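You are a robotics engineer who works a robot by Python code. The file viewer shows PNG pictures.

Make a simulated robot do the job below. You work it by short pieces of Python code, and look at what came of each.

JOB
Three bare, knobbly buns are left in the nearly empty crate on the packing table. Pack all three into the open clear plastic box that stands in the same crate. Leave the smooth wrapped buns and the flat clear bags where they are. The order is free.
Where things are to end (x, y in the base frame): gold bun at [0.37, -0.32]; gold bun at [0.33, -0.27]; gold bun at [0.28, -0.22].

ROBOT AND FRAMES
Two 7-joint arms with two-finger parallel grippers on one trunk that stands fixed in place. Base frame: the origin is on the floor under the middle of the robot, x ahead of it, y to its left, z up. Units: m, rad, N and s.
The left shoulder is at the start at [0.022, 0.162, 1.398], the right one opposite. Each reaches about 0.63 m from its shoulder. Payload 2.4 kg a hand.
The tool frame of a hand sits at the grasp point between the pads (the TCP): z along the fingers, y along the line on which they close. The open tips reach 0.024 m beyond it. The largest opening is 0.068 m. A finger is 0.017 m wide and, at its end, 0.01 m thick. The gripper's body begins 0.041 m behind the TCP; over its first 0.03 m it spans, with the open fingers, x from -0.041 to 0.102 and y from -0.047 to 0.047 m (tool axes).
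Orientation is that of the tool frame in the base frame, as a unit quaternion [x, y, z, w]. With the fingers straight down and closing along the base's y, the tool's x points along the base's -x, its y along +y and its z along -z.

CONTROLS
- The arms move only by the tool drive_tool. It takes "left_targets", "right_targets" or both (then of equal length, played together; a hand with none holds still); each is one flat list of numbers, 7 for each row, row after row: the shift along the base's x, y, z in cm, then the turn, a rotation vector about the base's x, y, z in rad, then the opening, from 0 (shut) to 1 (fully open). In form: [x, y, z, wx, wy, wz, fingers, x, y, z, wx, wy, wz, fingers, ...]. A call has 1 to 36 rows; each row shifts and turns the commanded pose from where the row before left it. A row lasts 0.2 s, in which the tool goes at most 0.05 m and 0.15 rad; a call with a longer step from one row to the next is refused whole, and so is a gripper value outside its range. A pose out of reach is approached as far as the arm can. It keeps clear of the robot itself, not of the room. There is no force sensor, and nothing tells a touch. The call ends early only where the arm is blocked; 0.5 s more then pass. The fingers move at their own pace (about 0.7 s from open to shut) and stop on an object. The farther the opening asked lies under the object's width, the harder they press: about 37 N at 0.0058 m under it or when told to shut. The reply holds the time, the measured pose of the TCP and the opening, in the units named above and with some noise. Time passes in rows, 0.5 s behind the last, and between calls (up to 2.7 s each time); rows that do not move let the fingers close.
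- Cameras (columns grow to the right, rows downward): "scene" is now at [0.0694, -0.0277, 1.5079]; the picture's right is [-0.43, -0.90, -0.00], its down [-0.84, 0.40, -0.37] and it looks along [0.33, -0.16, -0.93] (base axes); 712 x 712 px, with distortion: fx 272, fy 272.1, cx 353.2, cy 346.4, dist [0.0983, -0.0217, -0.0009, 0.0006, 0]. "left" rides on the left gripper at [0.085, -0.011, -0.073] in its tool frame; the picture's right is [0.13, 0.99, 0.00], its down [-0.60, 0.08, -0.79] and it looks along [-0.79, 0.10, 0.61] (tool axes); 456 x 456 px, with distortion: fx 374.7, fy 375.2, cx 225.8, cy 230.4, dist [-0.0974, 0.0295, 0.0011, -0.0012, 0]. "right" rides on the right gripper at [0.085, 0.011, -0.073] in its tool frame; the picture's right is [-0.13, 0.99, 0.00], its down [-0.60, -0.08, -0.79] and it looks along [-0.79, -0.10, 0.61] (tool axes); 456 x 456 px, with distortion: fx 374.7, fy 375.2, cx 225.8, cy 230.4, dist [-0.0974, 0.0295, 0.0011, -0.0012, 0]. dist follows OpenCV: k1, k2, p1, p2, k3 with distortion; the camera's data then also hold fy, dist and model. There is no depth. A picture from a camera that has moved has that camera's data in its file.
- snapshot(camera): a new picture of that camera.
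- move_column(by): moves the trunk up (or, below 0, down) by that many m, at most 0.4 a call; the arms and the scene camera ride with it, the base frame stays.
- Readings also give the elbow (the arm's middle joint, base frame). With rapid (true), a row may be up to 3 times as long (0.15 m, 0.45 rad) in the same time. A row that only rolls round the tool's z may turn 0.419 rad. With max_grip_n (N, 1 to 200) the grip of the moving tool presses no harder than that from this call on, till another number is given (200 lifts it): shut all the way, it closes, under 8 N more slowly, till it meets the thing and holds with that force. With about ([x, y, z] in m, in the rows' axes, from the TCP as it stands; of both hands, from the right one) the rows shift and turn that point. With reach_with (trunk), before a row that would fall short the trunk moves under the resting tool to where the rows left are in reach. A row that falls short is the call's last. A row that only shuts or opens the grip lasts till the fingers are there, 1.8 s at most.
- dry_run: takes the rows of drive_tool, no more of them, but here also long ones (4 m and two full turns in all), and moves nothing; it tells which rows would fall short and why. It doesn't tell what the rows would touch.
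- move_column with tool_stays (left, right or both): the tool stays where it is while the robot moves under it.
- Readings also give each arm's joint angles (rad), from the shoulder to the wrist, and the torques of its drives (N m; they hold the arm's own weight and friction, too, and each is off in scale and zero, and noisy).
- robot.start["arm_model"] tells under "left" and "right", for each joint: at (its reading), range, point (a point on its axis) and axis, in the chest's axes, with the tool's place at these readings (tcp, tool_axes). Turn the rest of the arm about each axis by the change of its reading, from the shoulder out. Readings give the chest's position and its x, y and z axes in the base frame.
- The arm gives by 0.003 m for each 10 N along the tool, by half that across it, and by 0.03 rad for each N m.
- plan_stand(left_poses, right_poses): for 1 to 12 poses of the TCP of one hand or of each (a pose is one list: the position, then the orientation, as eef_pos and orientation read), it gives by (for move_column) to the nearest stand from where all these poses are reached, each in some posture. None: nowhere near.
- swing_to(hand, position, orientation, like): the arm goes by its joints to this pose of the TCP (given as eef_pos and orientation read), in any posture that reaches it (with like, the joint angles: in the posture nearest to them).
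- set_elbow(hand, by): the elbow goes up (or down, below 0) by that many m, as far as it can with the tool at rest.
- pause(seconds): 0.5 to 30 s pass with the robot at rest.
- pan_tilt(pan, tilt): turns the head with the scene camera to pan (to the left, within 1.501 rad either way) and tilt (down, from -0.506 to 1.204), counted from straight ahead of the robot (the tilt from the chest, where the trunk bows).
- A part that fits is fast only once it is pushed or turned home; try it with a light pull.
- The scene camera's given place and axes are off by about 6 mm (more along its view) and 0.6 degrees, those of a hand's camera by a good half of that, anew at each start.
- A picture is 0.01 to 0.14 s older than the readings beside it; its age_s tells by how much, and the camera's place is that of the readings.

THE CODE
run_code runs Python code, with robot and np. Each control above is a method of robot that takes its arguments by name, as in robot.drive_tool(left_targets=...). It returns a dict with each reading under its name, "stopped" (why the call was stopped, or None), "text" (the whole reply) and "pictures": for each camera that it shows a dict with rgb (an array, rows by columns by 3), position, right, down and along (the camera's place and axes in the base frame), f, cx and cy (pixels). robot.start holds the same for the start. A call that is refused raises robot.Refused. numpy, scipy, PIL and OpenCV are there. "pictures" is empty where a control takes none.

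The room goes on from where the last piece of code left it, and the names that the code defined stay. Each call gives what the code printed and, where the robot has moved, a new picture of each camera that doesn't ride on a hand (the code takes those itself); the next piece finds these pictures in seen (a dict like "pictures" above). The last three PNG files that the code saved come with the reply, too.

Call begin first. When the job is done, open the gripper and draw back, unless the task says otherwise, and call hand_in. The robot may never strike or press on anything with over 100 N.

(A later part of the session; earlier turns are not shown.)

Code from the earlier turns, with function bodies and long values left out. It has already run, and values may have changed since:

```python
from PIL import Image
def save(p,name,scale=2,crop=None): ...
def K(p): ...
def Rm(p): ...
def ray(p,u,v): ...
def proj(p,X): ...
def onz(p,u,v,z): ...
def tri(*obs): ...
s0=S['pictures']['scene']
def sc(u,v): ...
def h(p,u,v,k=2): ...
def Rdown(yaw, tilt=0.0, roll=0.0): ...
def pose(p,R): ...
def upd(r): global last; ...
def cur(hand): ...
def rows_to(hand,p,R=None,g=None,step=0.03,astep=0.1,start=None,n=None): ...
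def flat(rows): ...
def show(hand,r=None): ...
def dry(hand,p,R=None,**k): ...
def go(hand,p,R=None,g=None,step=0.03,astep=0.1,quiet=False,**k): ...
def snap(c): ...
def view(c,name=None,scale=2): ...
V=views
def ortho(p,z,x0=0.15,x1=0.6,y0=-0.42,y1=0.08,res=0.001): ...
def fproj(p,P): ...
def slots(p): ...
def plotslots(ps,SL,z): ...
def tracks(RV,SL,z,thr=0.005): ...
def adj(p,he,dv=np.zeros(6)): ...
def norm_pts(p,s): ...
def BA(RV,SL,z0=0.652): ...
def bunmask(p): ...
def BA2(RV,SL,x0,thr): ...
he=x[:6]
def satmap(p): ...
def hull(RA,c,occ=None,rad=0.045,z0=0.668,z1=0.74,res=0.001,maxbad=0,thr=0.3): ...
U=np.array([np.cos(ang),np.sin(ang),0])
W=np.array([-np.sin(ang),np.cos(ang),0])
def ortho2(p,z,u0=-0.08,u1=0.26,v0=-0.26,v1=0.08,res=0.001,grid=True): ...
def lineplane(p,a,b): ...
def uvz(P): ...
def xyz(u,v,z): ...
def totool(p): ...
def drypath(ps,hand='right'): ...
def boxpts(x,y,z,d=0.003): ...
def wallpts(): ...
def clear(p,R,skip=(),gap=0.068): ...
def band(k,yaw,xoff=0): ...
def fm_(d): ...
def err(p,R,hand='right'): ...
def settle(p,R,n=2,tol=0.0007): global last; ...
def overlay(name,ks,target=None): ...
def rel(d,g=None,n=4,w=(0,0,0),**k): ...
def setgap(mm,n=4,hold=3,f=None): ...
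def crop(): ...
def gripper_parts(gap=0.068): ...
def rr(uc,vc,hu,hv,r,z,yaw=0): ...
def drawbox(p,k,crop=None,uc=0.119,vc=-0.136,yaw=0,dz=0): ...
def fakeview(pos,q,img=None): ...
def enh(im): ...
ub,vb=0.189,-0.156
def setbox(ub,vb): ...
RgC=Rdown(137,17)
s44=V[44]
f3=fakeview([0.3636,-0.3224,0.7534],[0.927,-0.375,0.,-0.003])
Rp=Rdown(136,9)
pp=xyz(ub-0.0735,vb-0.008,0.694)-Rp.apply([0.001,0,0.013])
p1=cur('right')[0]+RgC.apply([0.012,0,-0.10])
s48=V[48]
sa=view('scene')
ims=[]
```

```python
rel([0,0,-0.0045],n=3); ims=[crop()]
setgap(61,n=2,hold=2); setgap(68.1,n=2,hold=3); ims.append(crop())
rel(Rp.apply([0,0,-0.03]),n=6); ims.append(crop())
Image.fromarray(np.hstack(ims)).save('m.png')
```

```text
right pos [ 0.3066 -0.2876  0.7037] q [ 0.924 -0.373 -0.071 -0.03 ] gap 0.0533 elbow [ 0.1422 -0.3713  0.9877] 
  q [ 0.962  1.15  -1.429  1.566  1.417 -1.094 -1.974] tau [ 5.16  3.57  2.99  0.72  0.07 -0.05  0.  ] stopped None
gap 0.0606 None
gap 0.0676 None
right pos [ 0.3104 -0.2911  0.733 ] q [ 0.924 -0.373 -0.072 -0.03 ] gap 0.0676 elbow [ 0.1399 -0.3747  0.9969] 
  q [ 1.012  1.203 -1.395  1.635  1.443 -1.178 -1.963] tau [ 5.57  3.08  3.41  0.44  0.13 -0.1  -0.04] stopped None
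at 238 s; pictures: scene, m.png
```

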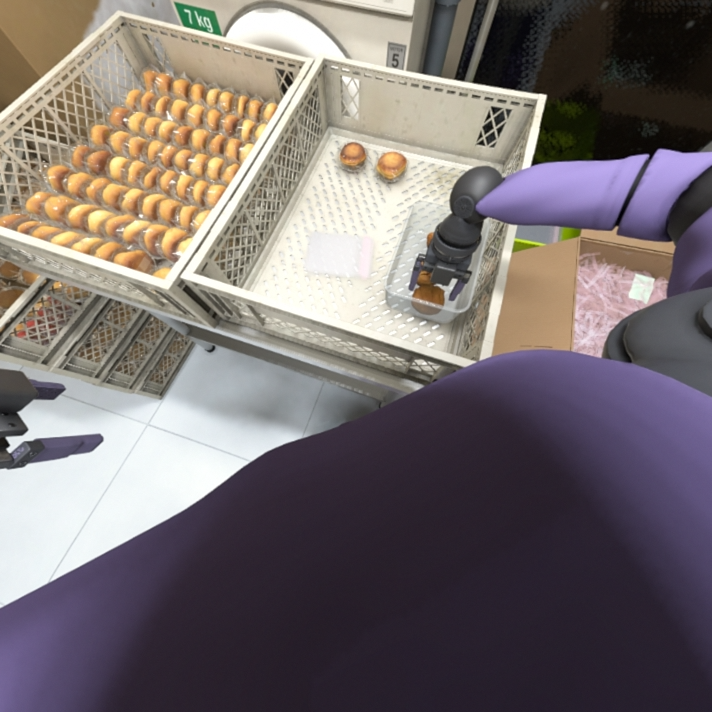

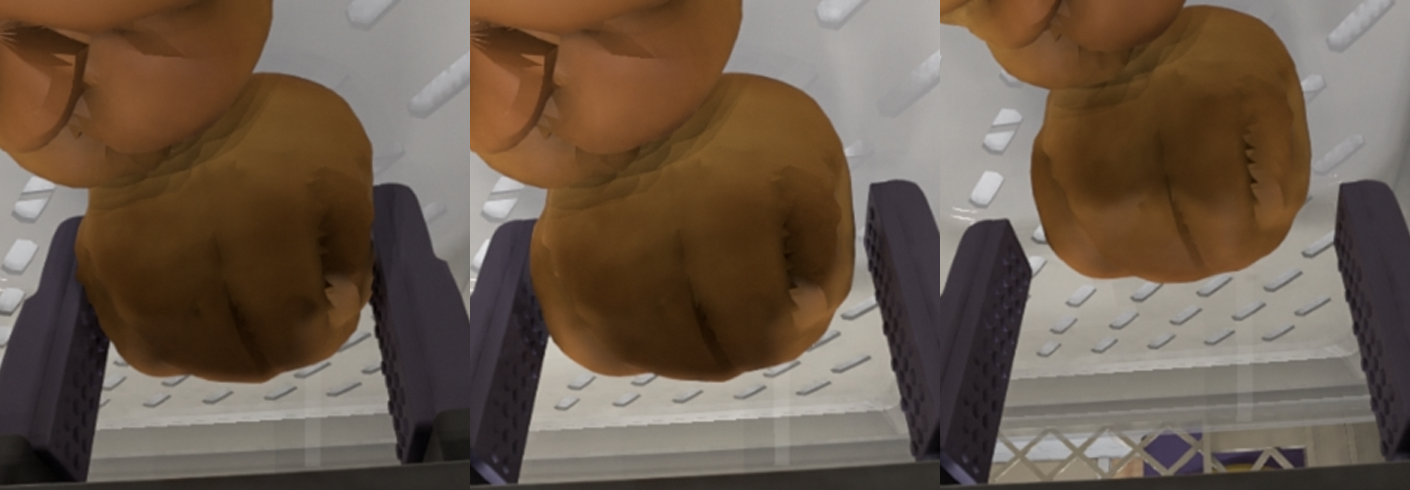

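```python
rel([0,0,0.10],n=7)
def survey(uc,vc):
    out=[]
    for p,R in ((xyz(uc+0.0,vc,0.90),Rdown(136,-25)),(xyz(uc-0.02,vc+0.03,0.90),Rdown(200,-22)),(xyz(uc-0.04,vc,0.90),Rdown(-44,-22))):
        d=robot.dry_run(right_targets=flat(rows_to('right',p,R,step=0.08,astep=0.4)))
        if 'every row' not in d['text']: print('skip',d['text']); continue
        go('right',p,R,quiet=True); out.append(adj(view('right'),he))
    return out
drypath([(xyz(ub,vb,0.88),Rdown(136,-20))])
go('right',xyz(ub-0.0,vb,0.88),Rdown(136,-20)); v1=adj(view('right'),he)
go('right',xyz(ub-0.0,vb+0.08,0.88),Rdown(136,-20)); v2=adj(view('right'),he)
Image.fromarray(np.hstack([ortho2(v,0.741,u0=-0.02,u1=0.34,v0=-0.28,v1=-0.02,res=0.0005) for v in (v1,v2)])).save('o.png')
Image.fromarray(drawbox(v1,2,None,ub,vb)).save('r.png')
Image.fromarray(drawbox(view('scene'),4,(280,180,520,380),ub,vb)).save('s.png')
```

```text
right pos [ 0.3109 -0.2913  0.8347] q [ 0.924 -0.373 -0.072 -0.03 ] gap 0.0676 elbow [ 0.119  -0.3903  1.0372] 
  q [ 1.185  1.354 -1.253  1.861  1.564 -1.471 -1.89 ] tau [ 4.95  2.41  3.63  0.2   0.11 -0.06 -0.04] stopped None
2 every row is in reach
right pos [ 0.3618 -0.3295  0.8805] q [ 0.914 -0.368  0.161  0.062] gap 0.0676 elbow [ 0.119  -0.3926  1.0466] 
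  q [ 1.265  1.374 -1.208  1.974  1.131 -1.466 -1.766] tau [ 4.89  2.91  3.89  0.61 -0.35  0.11  0.04] stopped None
view 52 right
right pos [ 0.42   -0.2719  0.8799] q [ 0.912 -0.371  0.161  0.067] gap 0.0676 elbow [ 0.1876 -0.3547  1.0257] 
  q [ 1.377  1.028 -1.267  1.756  1.065 -1.592 -1.682] tau [ 6.83  1.74  4.02  0.4  -0.35  0.12 -0.03] stopped None
view 53 right
view 54 scene
at 242 s; pictures: scene, o.png, r.png, s.png
```

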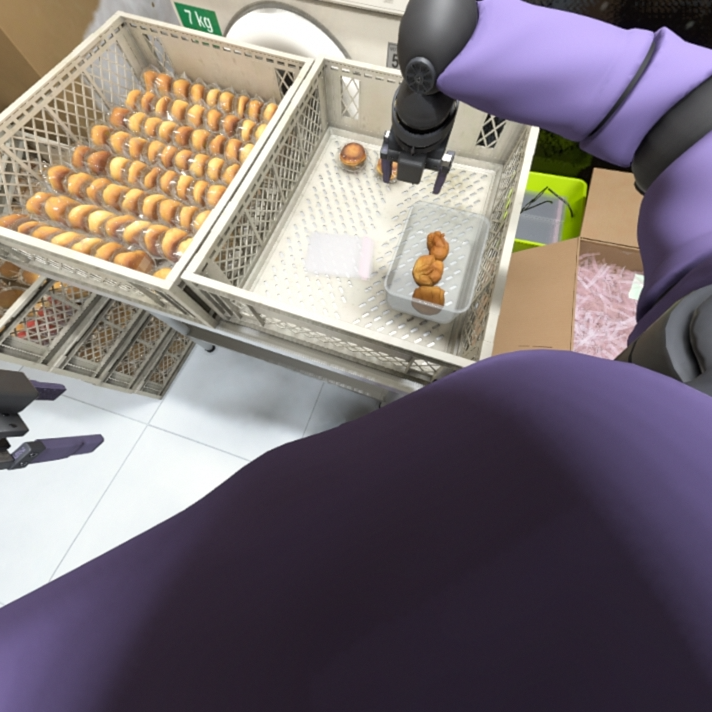

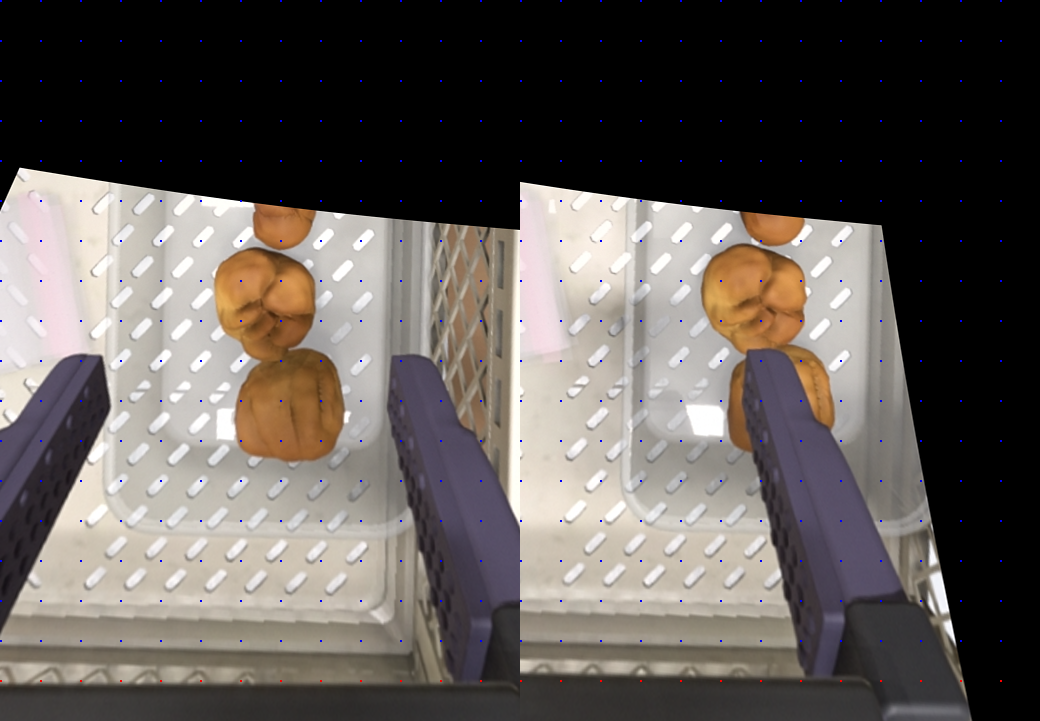

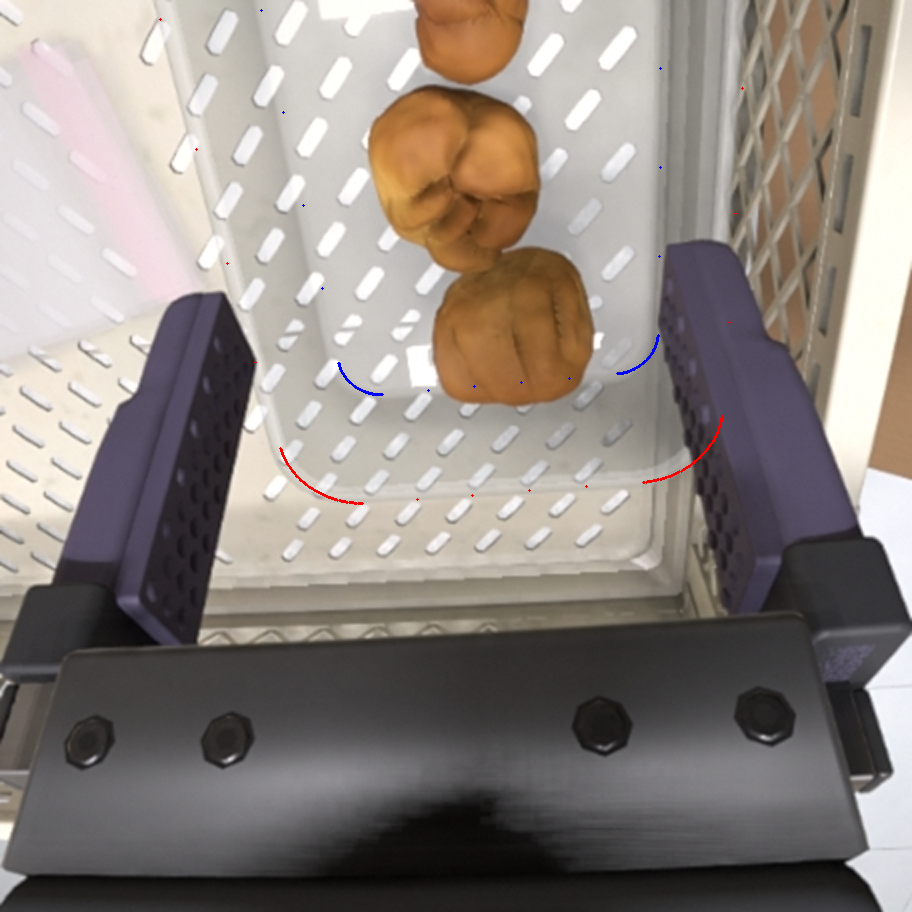

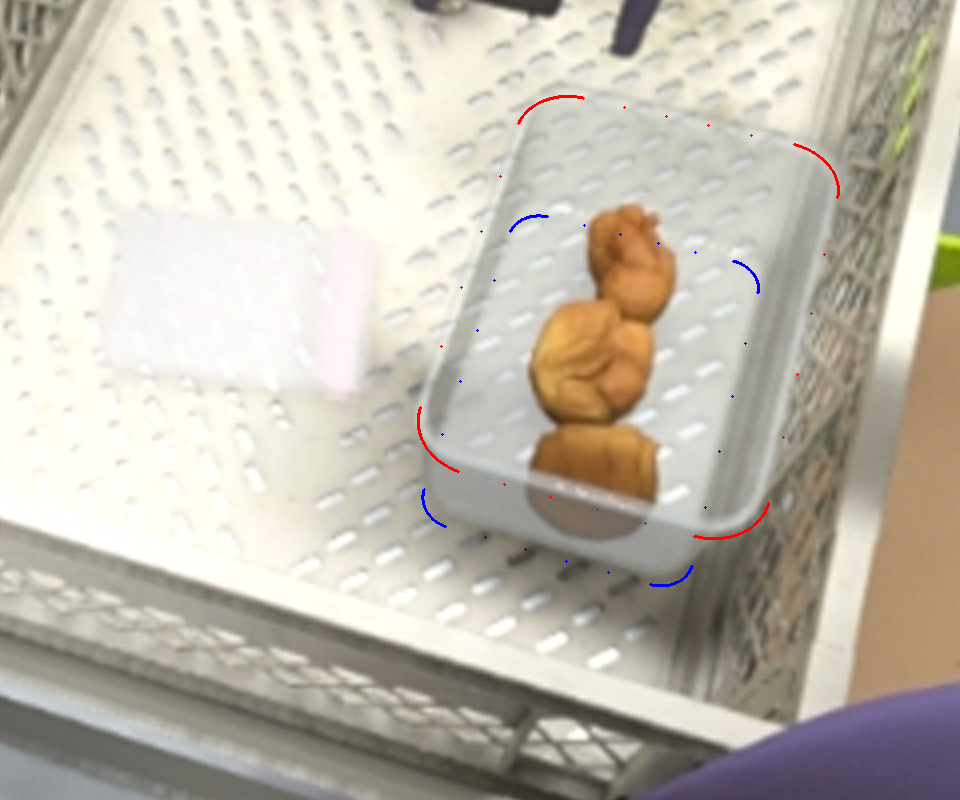

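```python
ub,vb=0.189,-0.154; setbox(ub,vb)
Rp=Rdown(136,0); ph=xyz(0.094,vb,0.748)
print(fm_(clear(ph,Rp,skip='C')), fm_(clear(xyz(0.035,-0.135,0.748),Rp,skip=('C','box'))))
drypath([(ph+[0,0,0.07],Rp),(ph,Rp),(xyz(0.035,-0.135,0.748),Rp),(xyz(0.045,-0.135,0.86),Rp)])
go('right',ph+[0,0,0.08],Rp); go('right',ph+[0,0,0.03],Rp,step=0.012); go('right',ph,Rp,step=0.006); print(uvz(cur('right')[0]))
Image.fromarray(drawbox(adj(view('right'),he),2,None,ub,vb)).save('r.png')
Image.fromarray(drawbox(view('scene'),5,(360,200,510,370),ub,vb)).save('s.png')
```

```text
{'fing-box': 9.8} {}
6 every row is in reach
right pos [ 0.2974 -0.2662  0.8293] q [ 0.928 -0.372  0.     0.002] gap 0.0676 elbow [ 0.1145 -0.3922  1.0373] 
  q [ 1.131  1.375 -1.262  2.108  1.347 -1.415 -1.644] tau [ 5.09  3.26  3.78  0.45  0.02 -0.05 -0.01] stopped None
right pos [ 0.2956 -0.2605  0.7752] q [ 0.926 -0.377 -0.001 -0.003] gap 0.0676 elbow [ 0.1227 -0.3871  1.0167] 
  q [ 1.009  1.304 -1.33   2.019  1.22  -1.264 -1.62 ] tau [ 4.4   3.69  3.08  0.62 -0.12  0.05 -0.04] stopped None
right pos [ 0.2951 -0.2637  0.7476] q [ 0.928 -0.373  0.002  0.003] gap 0.0676 elbow [ 0.1255 -0.3828  1.006 ] 
  q [ 0.956  1.258 -1.361  1.95   1.155 -1.199 -1.628] tau [ 4.77  3.89  3.37  1.35 -0.1   0.04  0.04] stopped None
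[ 0.0933 -0.1555  0.7476]
view 55 right
view 56 scene
at 246 s; pictures: scene, r.png, s.png
```

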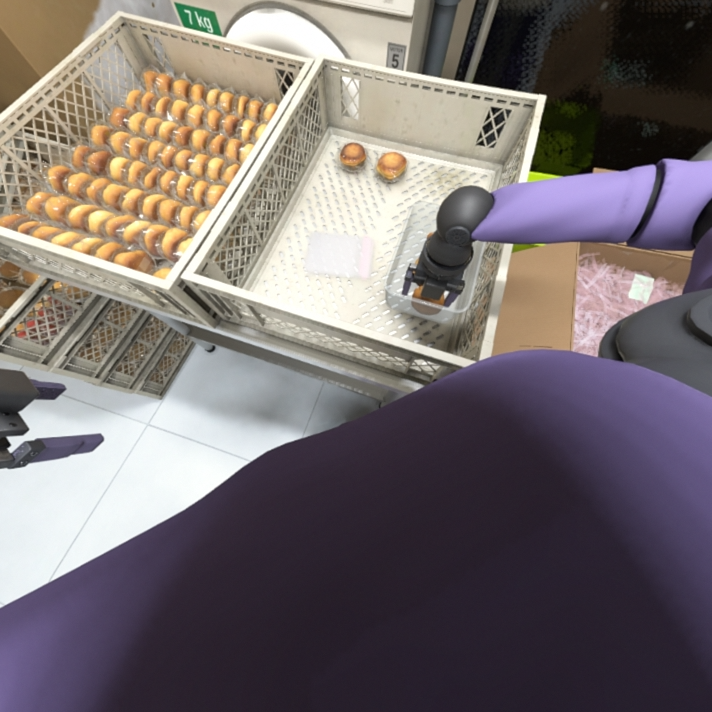

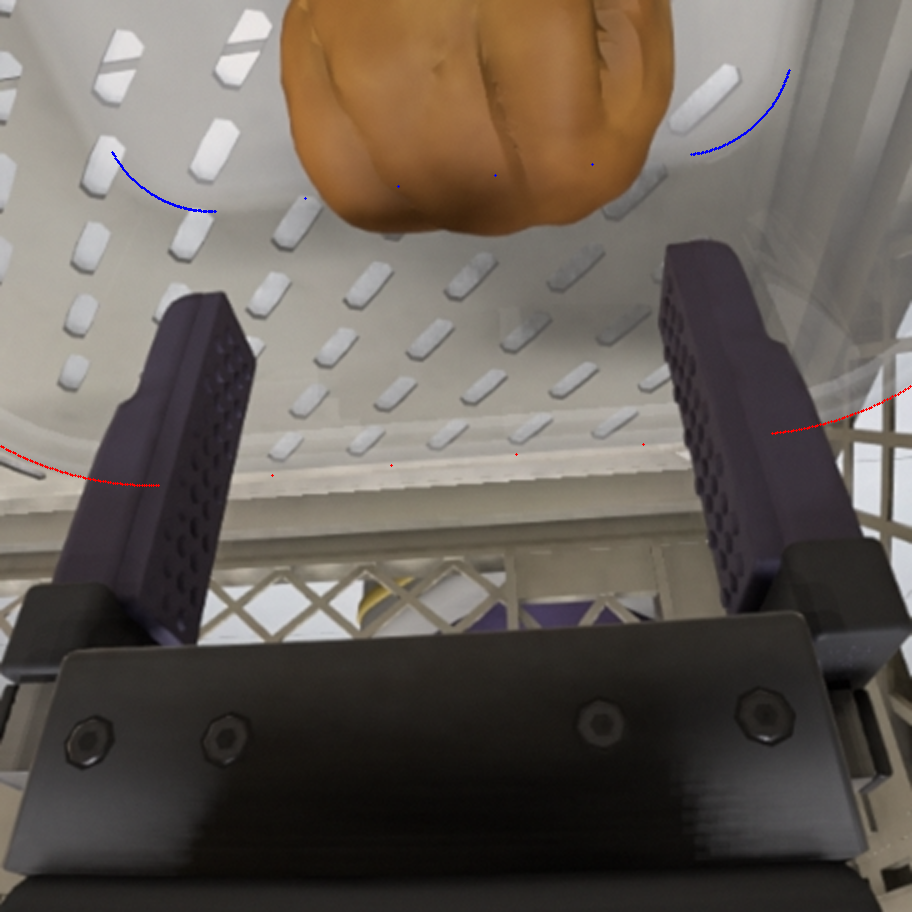

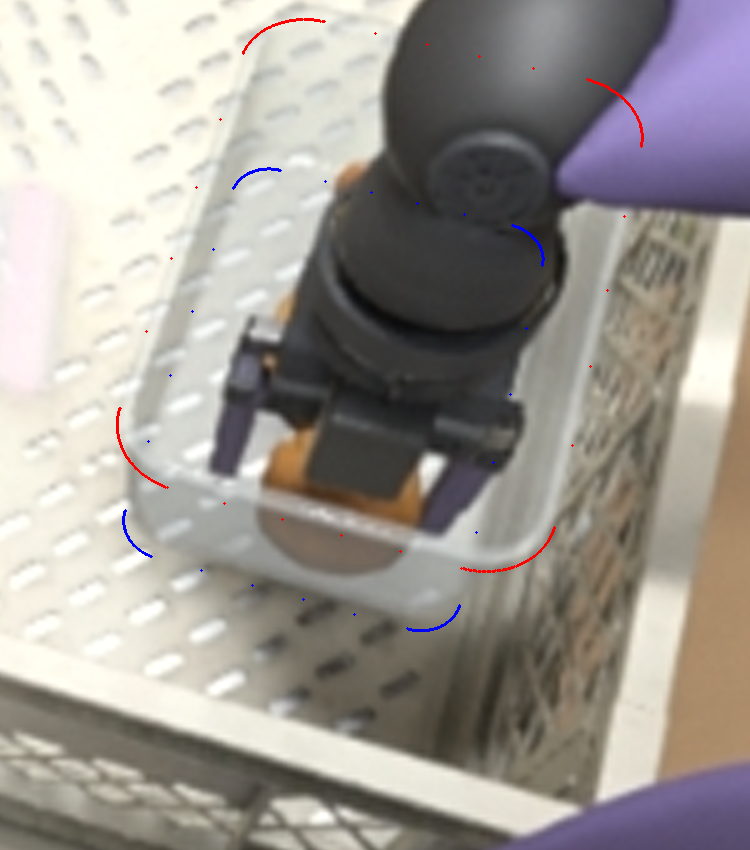

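```python
rel(-0.007*U,n=3); print(uvz(cur('right')[0]))
rel(-0.02*U+0.008*W,n=10); print(uvz(cur('right')[0]))
Image.fromarray(drawbox(adj(view('right'),he),2,None,ub-0.02,vb+0.008)).save('r.png')
Image.fromarray(drawbox(view('scene'),5,(360,200,510,370),ub-0.02,vb+0.008)).save('s.png')
```

```text
right pos [ 0.2907 -0.2607  0.7469] q [ 0.927 -0.374  0.003  0.003] gap 0.0676 elbow [ 0.1239 -0.3819  1.0062] 
  q [ 0.948  1.262 -1.365  1.977  1.136 -1.199 -1.599] tau [ 4.24  3.7   3.16  1.32  0.07  0.06 -0.01] stopped None
[ 0.0881 -0.1564  0.7469]
right pos [ 0.2815 -0.2388  0.7503] q [ 0.928 -0.373  0.002  0.003] gap 0.0676 elbow [ 0.1287 -0.3789  1.001 ] 
  q [ 0.935  1.236 -1.37   2.054  1.087 -1.234 -1.499] tau [ 4.93  2.76  3.15  1.61  0.08 -0.05  0.03] stopped None
[ 0.0662 -0.1471  0.7503]
view 57 right
view 58 scene
at 250 s; pictures: scene, r.png, s.png
```

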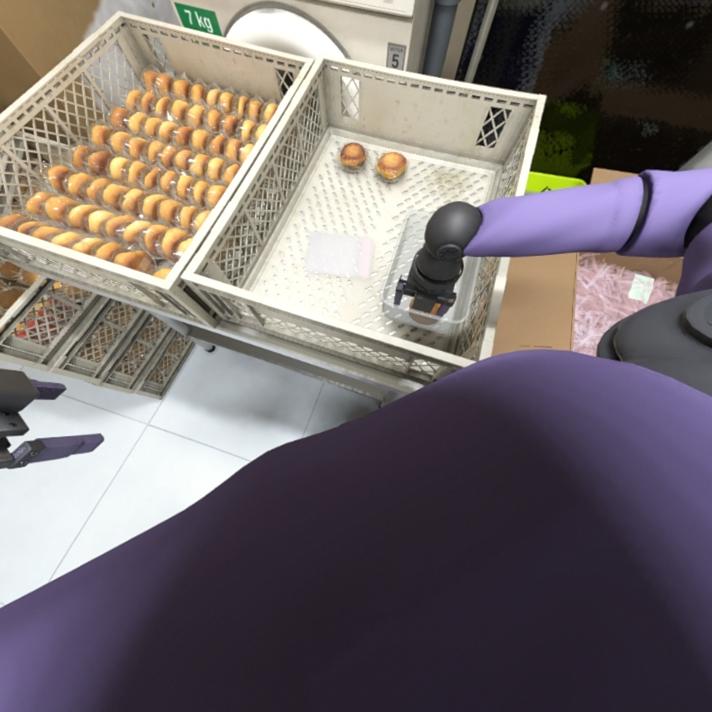

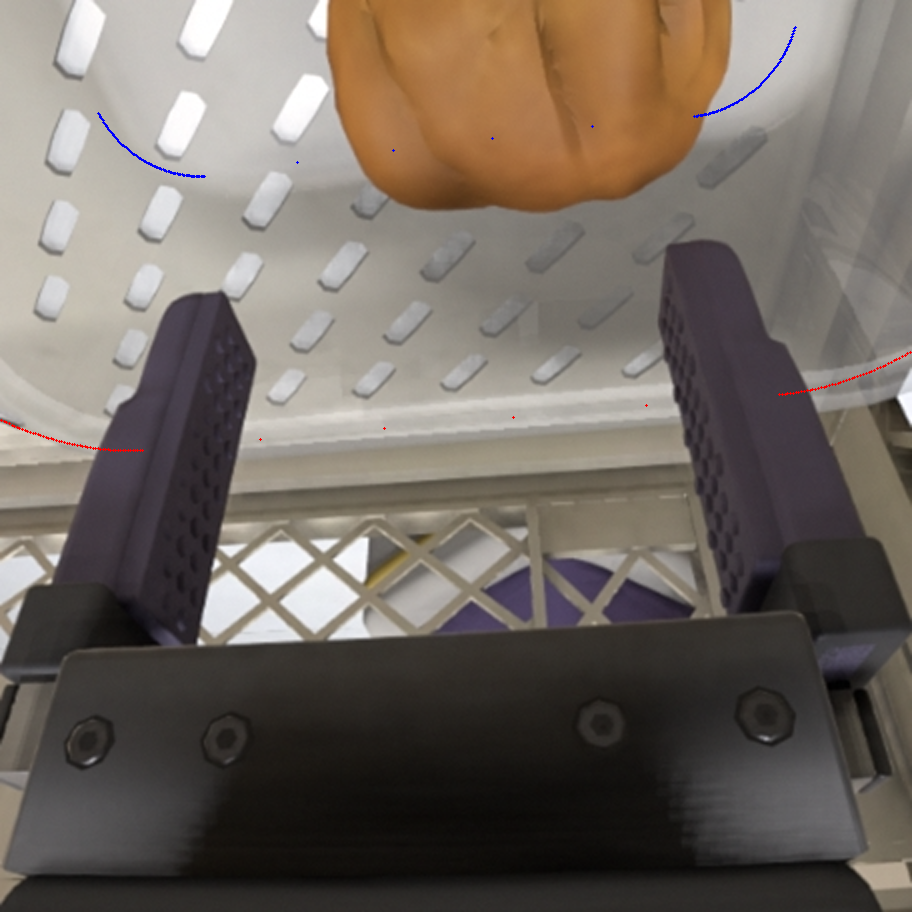

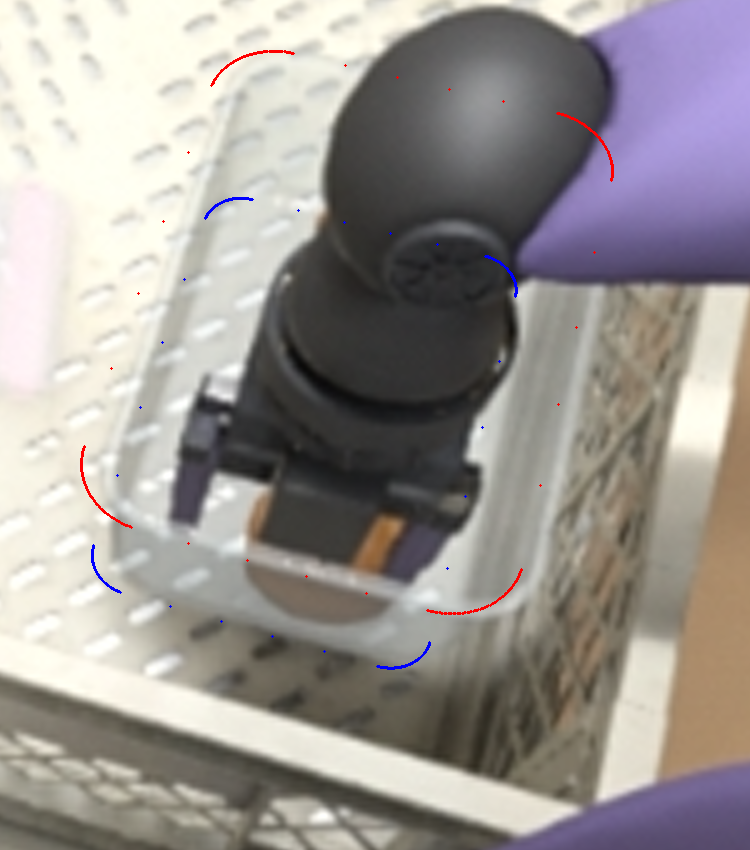

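```python
rel(-0.019*U+[0,0,-0.002],n=10); print(uvz(cur('right')[0]))
rel(0.008*U,n=3); rel([0,0,0.06],n=5)
go('right',xyz(0.17,-0.13,0.88),Rdown(136,-20)); v1=adj(view('right'),he)
Image.fromarray(ortho2(v1,0.741,u0=-0.06,u1=0.30,v0=-0.28,v1=-0.02,res=0.0005)).save('o.png')
Image.fromarray(drawbox(view('scene'),5,(340,200,510,370),0.147,-0.154)).save('s.png')
```

```text
right pos [ 0.2684 -0.2265  0.7453] q [ 0.928 -0.373  0.003  0.003] gap 0.0676 elbow [ 0.1286 -0.3776  0.997 ] 
  q [ 0.909  1.229 -1.384  2.121  1.033 -1.243 -1.419] tau [ 4.14  3.47  2.77  1.52  0.13  0.06 -0.02] stopped None
[ 0.0483 -0.1473  0.7453]
right pos [ 0.2727 -0.2321  0.7465] q [ 0.928 -0.373  0.002  0.003] gap 0.0676 elbow [ 0.1272 -0.3804  0.9989] 
  q [ 0.916  1.234 -1.379  2.093  1.054 -1.236 -1.452] tau [ 4.66  3.67  3.14  1.25 -0.1   0.01  0.03] stopped None
right pos [ 0.2748 -0.2311  0.8067] q [ 0.928 -0.373  0.003  0.003] gap 0.0676 elbow [ 0.1233 -0.3859  1.0207] 
  q [ 1.03   1.323 -1.279  2.241  1.213 -1.393 -1.449] tau [ 4.06  2.46  3.18  0.81 -0.06  0.03 -0.01] stopped None
right pos [ 0.3666 -0.2994  0.8802] q [ 0.914 -0.369  0.158  0.062] gap 0.0676 elbow [ 0.137  -0.3838  1.0383] 
  q [ 1.3    1.288 -1.234  2.016  1.114 -1.541 -1.66 ] tau [ 5.09  1.74  3.78  0.42 -0.38  0.12  0.04] stopped None
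view 59 right
view 60 scene
at 256 s; pictures: scene, o.png, s.png
```

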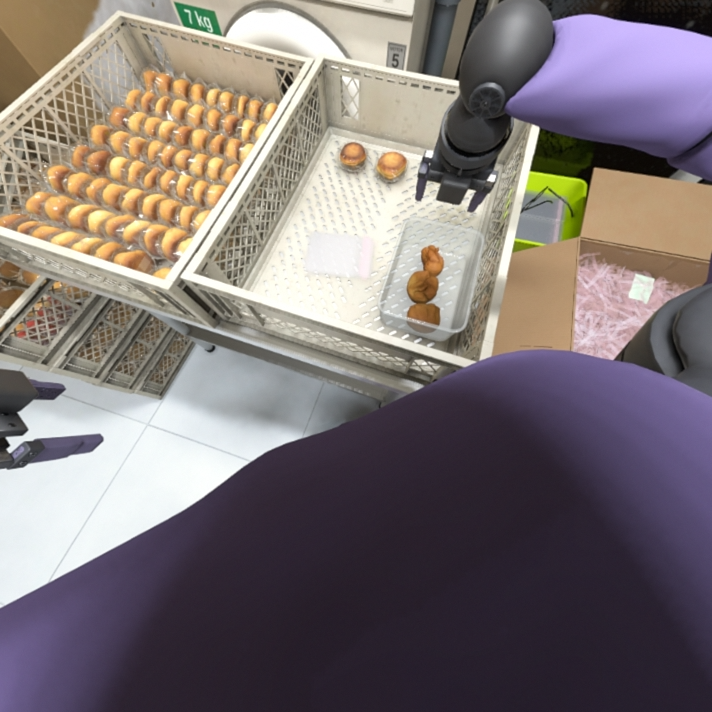

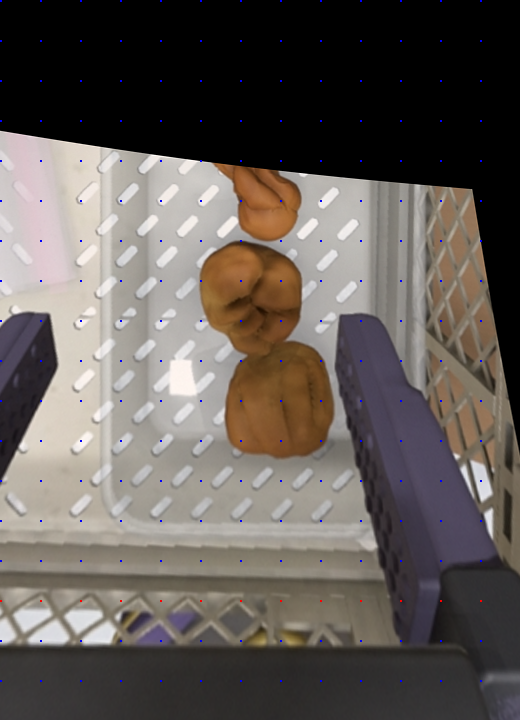

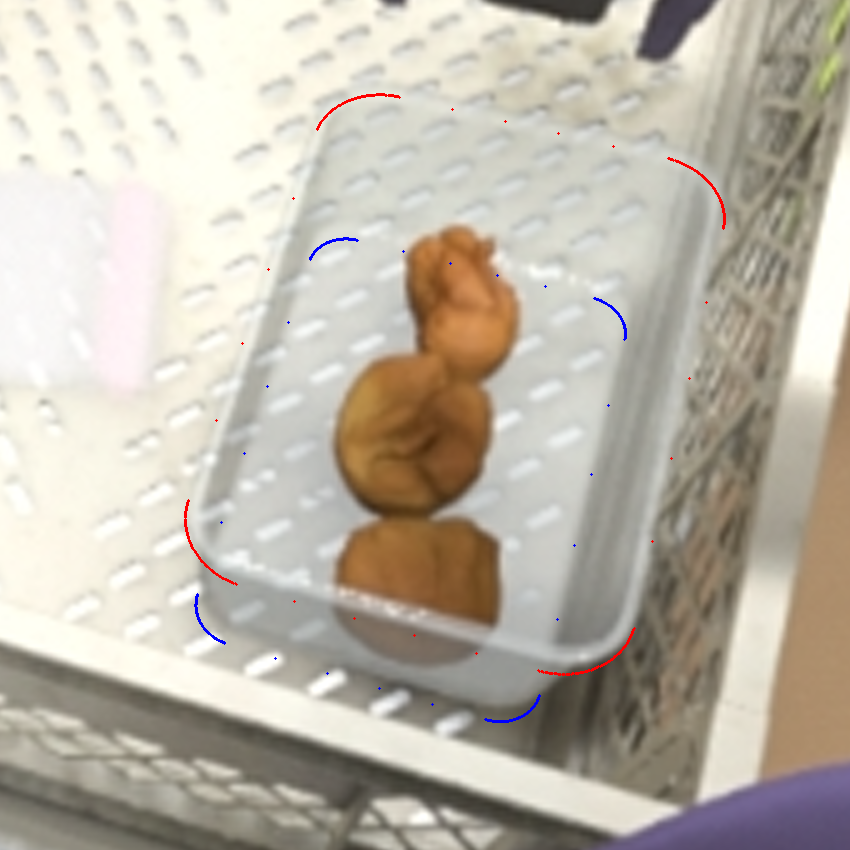

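```python
ub,vb=0.149,-0.152; setbox(ub,vb)
ph=xyz(0.134,-0.100,0.749)
print(fm_(clear(ph,Rp,skip='C',gap=0.002)))
go('right',ph+[0,0,0.08],Rp)
setgap(2,n=4,hold=3,f=15)
go('right',ph+[0,0,0.03],Rp,step=0.012); go('right',ph,Rp,step=0.006); print(uvz(cur('right')[0]))
sa=view('scene')
v_now=uvz(cur('right')[0])[1]
rel((-0.076-v_now)*W,n=10); print(uvz(cur('right')[0]))
Image.fromarray(drawbox(adj(view('right'),he),2,None,ub,vb+0.01)).save('r.png')
Image.fromarray(np.hstack([drawbox(s,4,(340,200,510,370),ub,vb) for s in (sa,view('scene'))])).save('s.png')
```

```text
{'fing-box': 14.8}
right pos [ 0.3627 -0.252   0.8267] q [ 0.927 -0.375  0.     0.001] gap 0.0676 elbow [ 0.1675 -0.3649  1.0146] 
  q [ 1.216  1.11  -1.248  1.794  1.339 -1.506 -1.717] tau [ 6.15  2.65  3.88  0.87 -0.13  0.09  0.03] stopped None
gap 0.0023 None
right pos [ 0.3654 -0.2535  0.7791] q [ 0.928 -0.373  0.003 -0.002] gap 0.0023 elbow [ 0.171  -0.3591  0.9954] 
  q [ 1.114  1.063 -1.285  1.703  1.26  -1.372 -1.747] tau [ 6.23  2.9   3.62  1.13 -0.1   0.07  0.03] stopped None
right pos [ 0.3599 -0.251   0.7492] q [ 0.928 -0.373 -0.003 -0.002] gap 0.0023 elbow [ 0.1728 -0.357   0.9817] 
  q [ 1.052  1.026 -1.307  1.641  1.223 -1.299 -1.761] tau [ 6.15  3.22  3.54  0.86 -0.05  0.09 -0.02] stopped None
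[ 0.1311 -0.1014  0.7492]
view 61 scene
right pos [ 0.3793 -0.2313  0.7518] q [ 0.928 -0.373 -0.003 -0.002] gap 0.0019 elbow [ 0.1899 -0.3366  0.9765] 
  q [ 1.086  0.923 -1.304  1.557  1.213 -1.335 -1.751] tau [ 7.29  2.23  3.7   1.04 -0.1   0.16  0.01] stopped None
[ 0.1314 -0.0737  0.7518]
view 62 right
view 63 scene
at 267 s; pictures: scene, r.png, s.png
```

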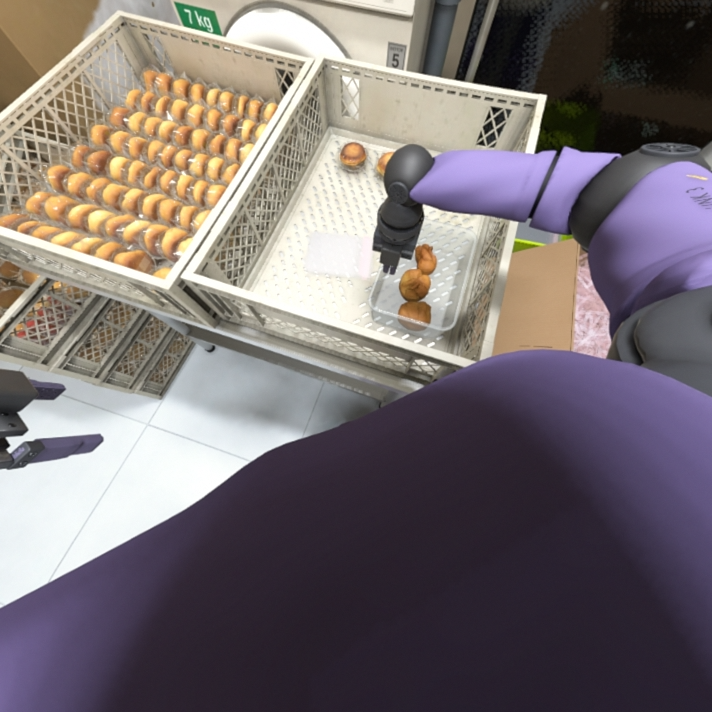

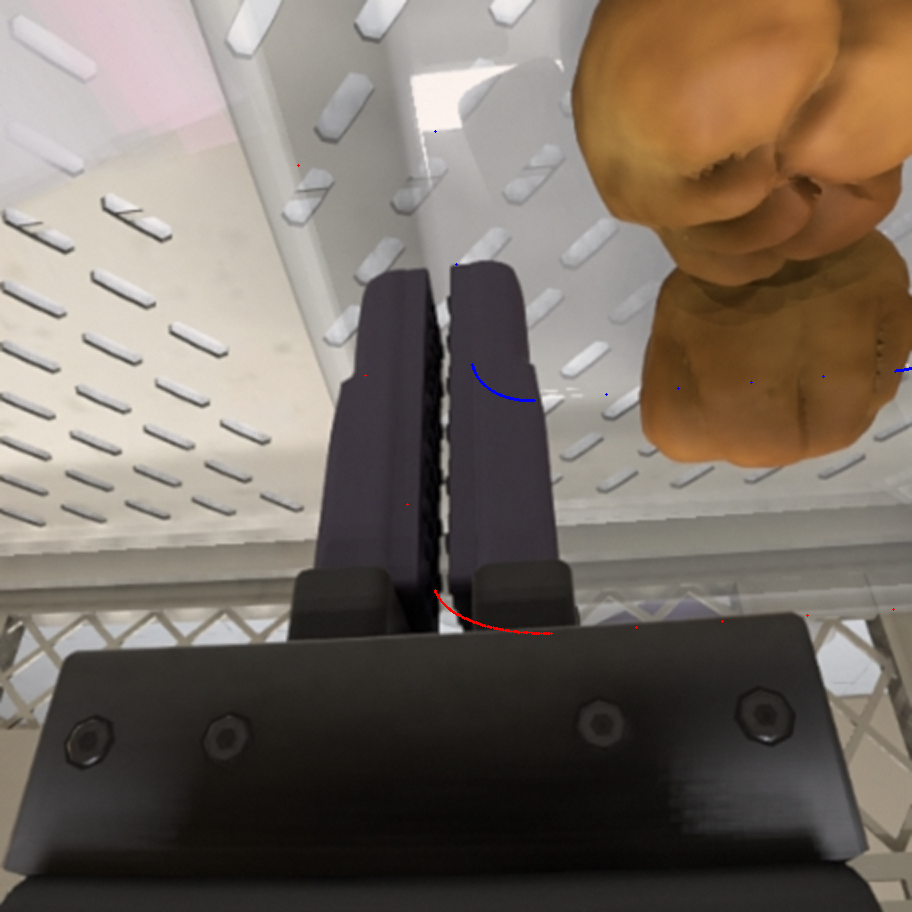

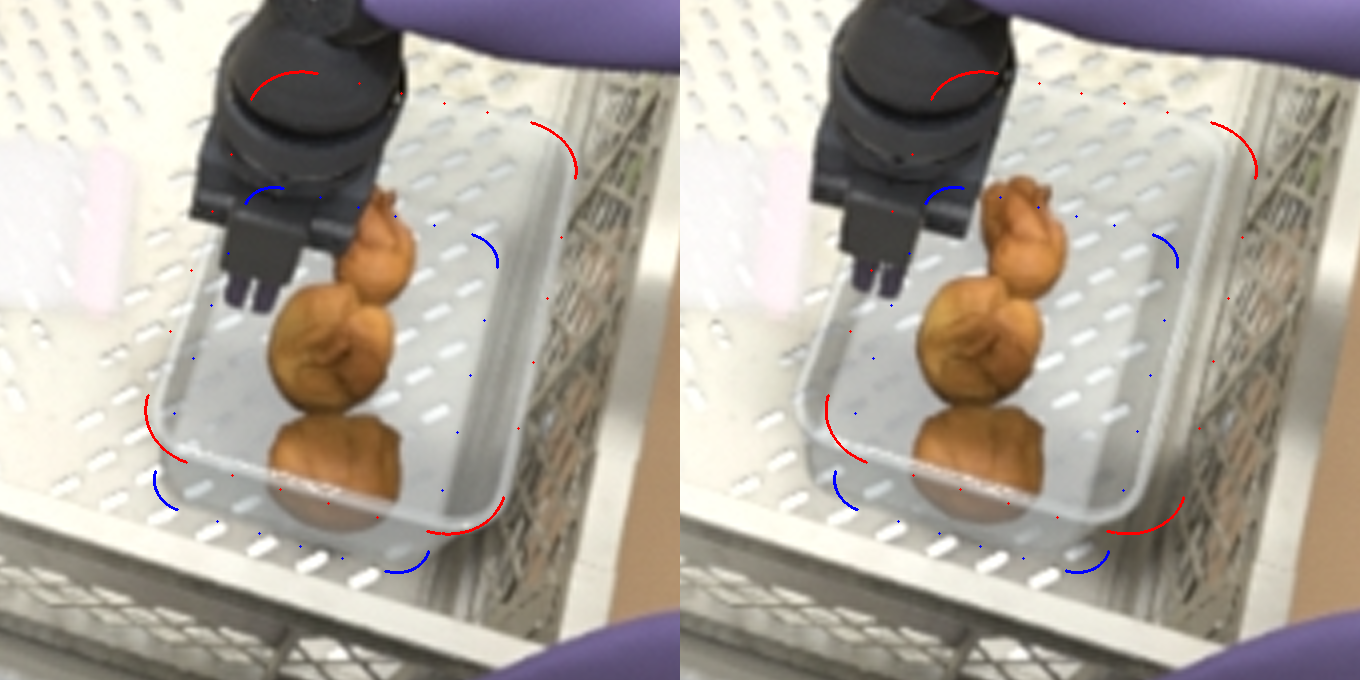

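```python
rel(-0.008*W,n=3); rel([0,0,0.08],n=6)
setgap(68.1,n=2,hold=3)
vs=[]
for p,R in ((xyz(0.20,-0.135,0.90),Rdown(136,-18)),(xyz(0.19,-0.04,0.89),Rdown(185,-18))):
    d=robot.dry_run(right_targets=flat(rows_to('right',p,R,step=0.08,astep=0.4))); print(d['text'])
    if 'every row' in d['text']:
        go('right',p,R); vs.append(adj(view('right'),he))
Image.fromarray(np.hstack([ortho2(v,0.741,u0=-0.06,u1=0.30,v0=-0.28,v1=-0.02,res=0.0005) for v in vs])).save('o.png')
Image.fromarray(np.hstack([ortho2(v,0.692,u0=-0.06,u1=0.30,v0=-0.28,v1=-0.02,res=0.0005) for v in vs])).save('o2.png')
```

```text
right pos [ 0.3742 -0.2371  0.7509] q [ 0.928 -0.373 -0.002 -0.001] gap 0.002 elbow [ 0.1825 -0.3422  0.9762] 
  q [ 1.075  0.955 -1.302  1.583  1.215 -1.325 -1.754] tau [ 6.74  2.44  3.54  0.78 -0.01  0.   -0.04] stopped None
right pos [ 0.3748 -0.2387  0.8302] q [ 0.928 -0.373 -0.002 -0.001] gap 0.002 elbow [ 0.18   -0.3581  1.0126] 
  q [ 1.265  1.047 -1.269  1.751  1.349 -1.527 -1.702] tau [ 6.71  1.56  3.94  0.46 -0.04 -0.03  0.01] stopped None
gap 0.068 None
every row is in reach
right pos [ 0.3868 -0.3227  0.9004] q [ 0.915 -0.371  0.149  0.06 ] gap 0.068 elbow [ 0.1425 -0.3818  1.042 ] 
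  q [ 1.372  1.265 -1.203  1.852  1.18  -1.571 -1.817] tau [ 5.86  2.2   3.99  0.53 -0.31  0.03 -0.02] stopped None
view 64 right
every row is in reach
right pos [ 0.4434 -0.2484  0.8896] q [ 0.987  0.041  0.157 -0.005] gap 0.068 elbow [ 0.193  -0.3525  1.026 ] 
  q [ 1.384  1.028 -1.204  1.669  1.257 -1.405 -2.616] tau [ 7.13  1.73  4.07  0.49 -0.15  0.25  0.06] stopped None
view 65 right
at 275 s; pictures: scene, o.png, o2.png
```

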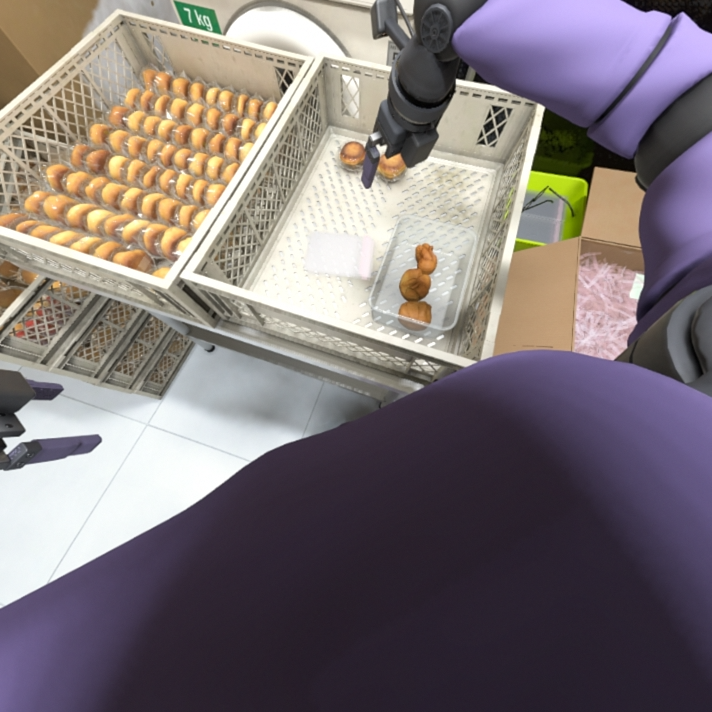

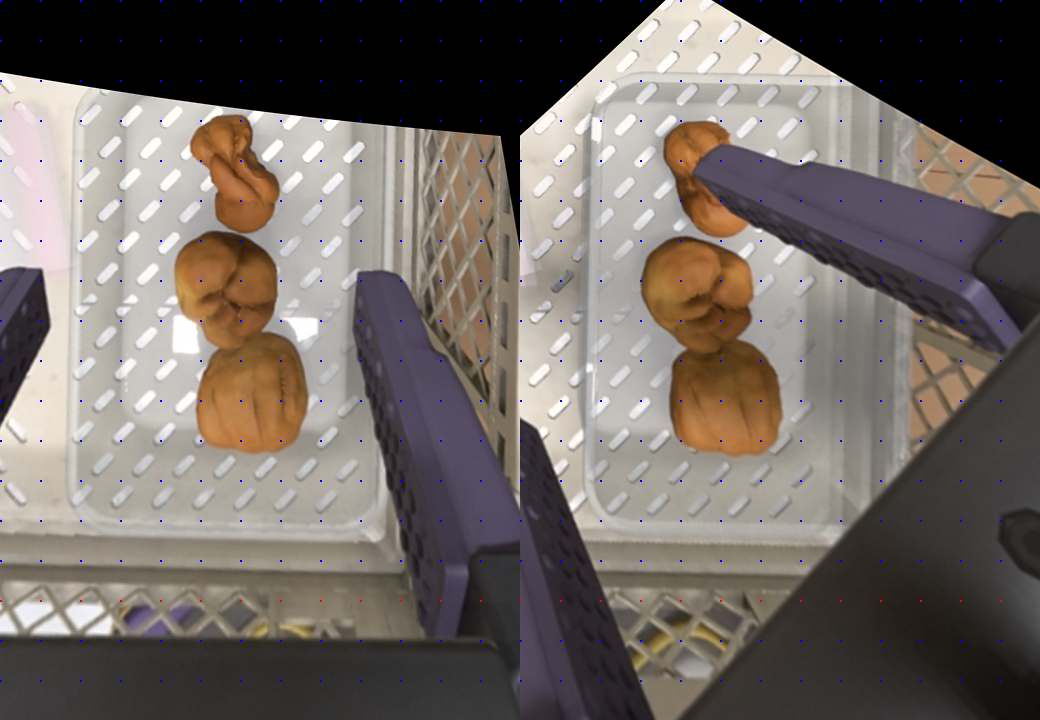

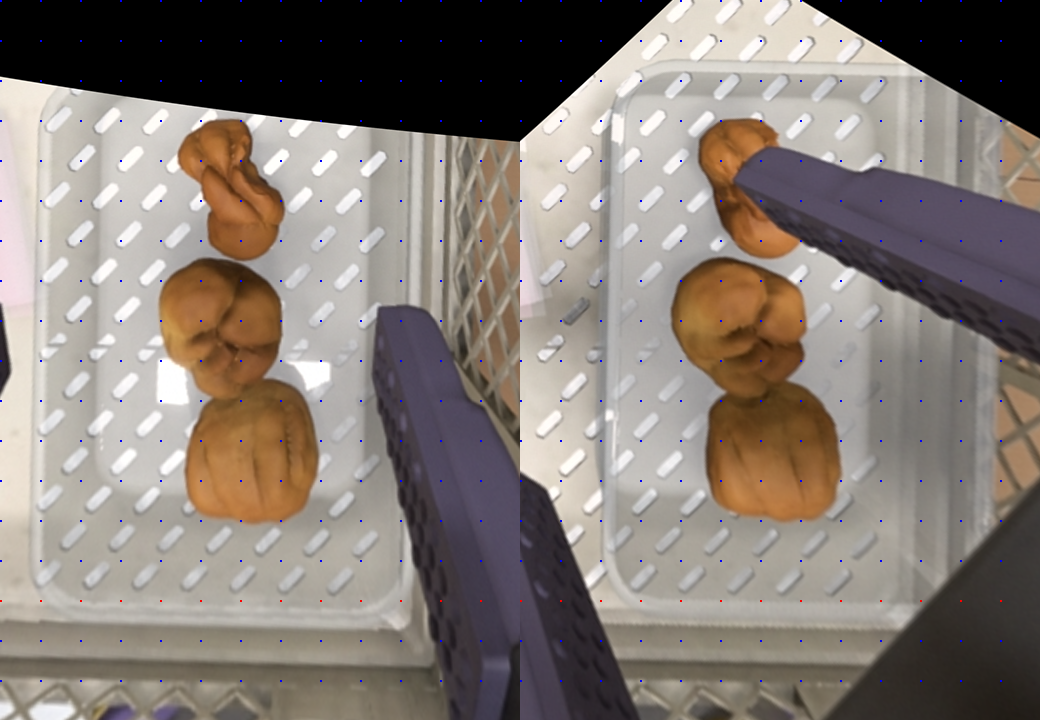

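```python
for n,(u,v),t in (('A',(0.205,-0.136),(0.37,-0.32)),('B',(0.137,-0.131),(0.33,-0.27)),('C',(0.075,-0.146),(0.28,-0.22))):
    P=xyz(u,v,0)[:2]; print(n,P,np.linalg.norm(P-t))
go('right',[0.37,-0.20,0.91],Rdown(90,0))
r=upd(robot.move_column(by=0.325)); print(r['stopped'],r['chest position'])
dry('right',[0.27,-0.36,1.18],Rdown(0,0)); go('right',[0.27,-0.36,1.18],Rdown(0,0))
last=robot.pause(seconds=3); show('left')
sE=view('scene')
ims=[ortho2(s,0.68,u0=-0.12,u1=0.62,v0=-0.32,v1=0.30,res=0.001,grid=False) for s in (s0,sE)]
Image.fromarray(np.hstack(ims)).save('o.png')
```

```text
A [ 0.389  -0.3272] 0.020322659202812156
B [ 0.3435 -0.2764] 0.014985512830837372
C [ 0.2885 -0.2441] 0.025586826151171888
right pos [ 0.3704 -0.1992  0.9121] q [ 0.707 -0.707  0.003 -0.001] gap 0.068 elbow [ 0.2018 -0.3452  1.0343] 
  q [ 1.386  0.96  -1.127  1.864  1.443 -1.792 -0.723] tau [ 7.11  0.79  3.5   0.59 -0.1   0.04  0.01] stopped None
None [0.0074, -0.0004, 1.3931]
every row is in reach
right pos [ 0.272  -0.3591  1.1805] q [0.002 1.    0.001 0.002] gap 0.068 elbow [ 0.0521 -0.4019  1.3847] 
  q [ 0.806  1.555 -0.969  1.861  1.511 -1.4    0.311] tau [ 4.46  4.31  4.    0.35 -0.06 -0.07 -0.03] stopped None
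left pos [0.2789 0.2308 1.2059] q [ 0.569  0.818 -0.046  0.07 ] gap 0.0681 elbow [0.0882 0.3855 1.3325] 
  q [ 0.597  1.265 -0.557  2.169  1.459 -1.6   -0.461] tau [ 5.21  3.64  5.23  0.97  0.07  0.08 -0.02] stopped None
view 66 scene
at 289 s; pictures: scene, o.png
```

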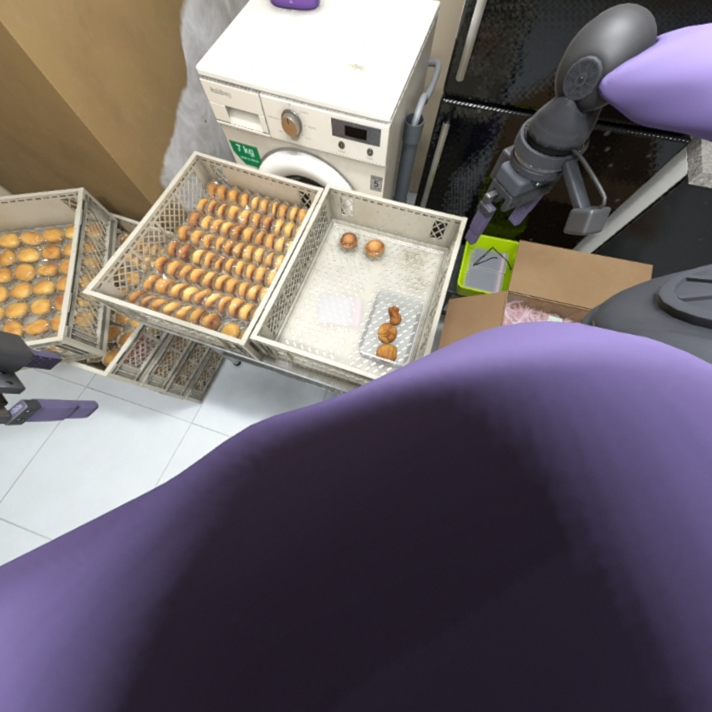

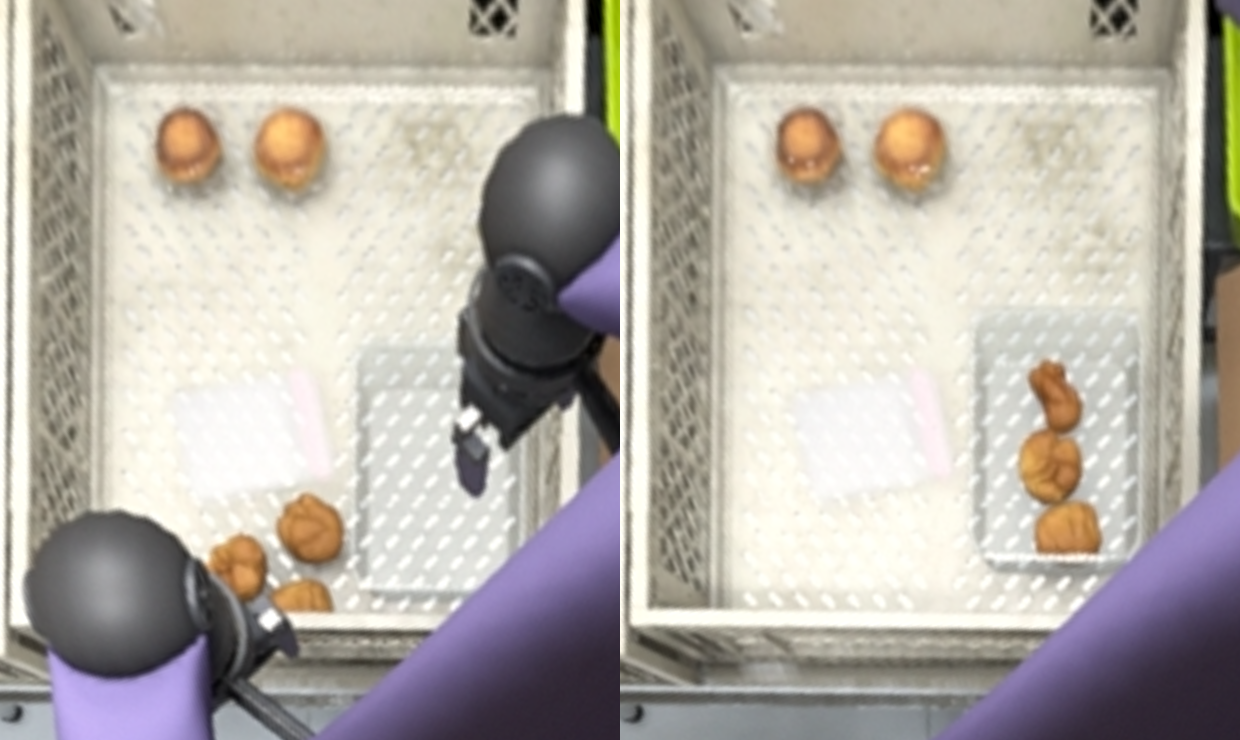

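Request:
hand_in()

```text
Handed in.
```

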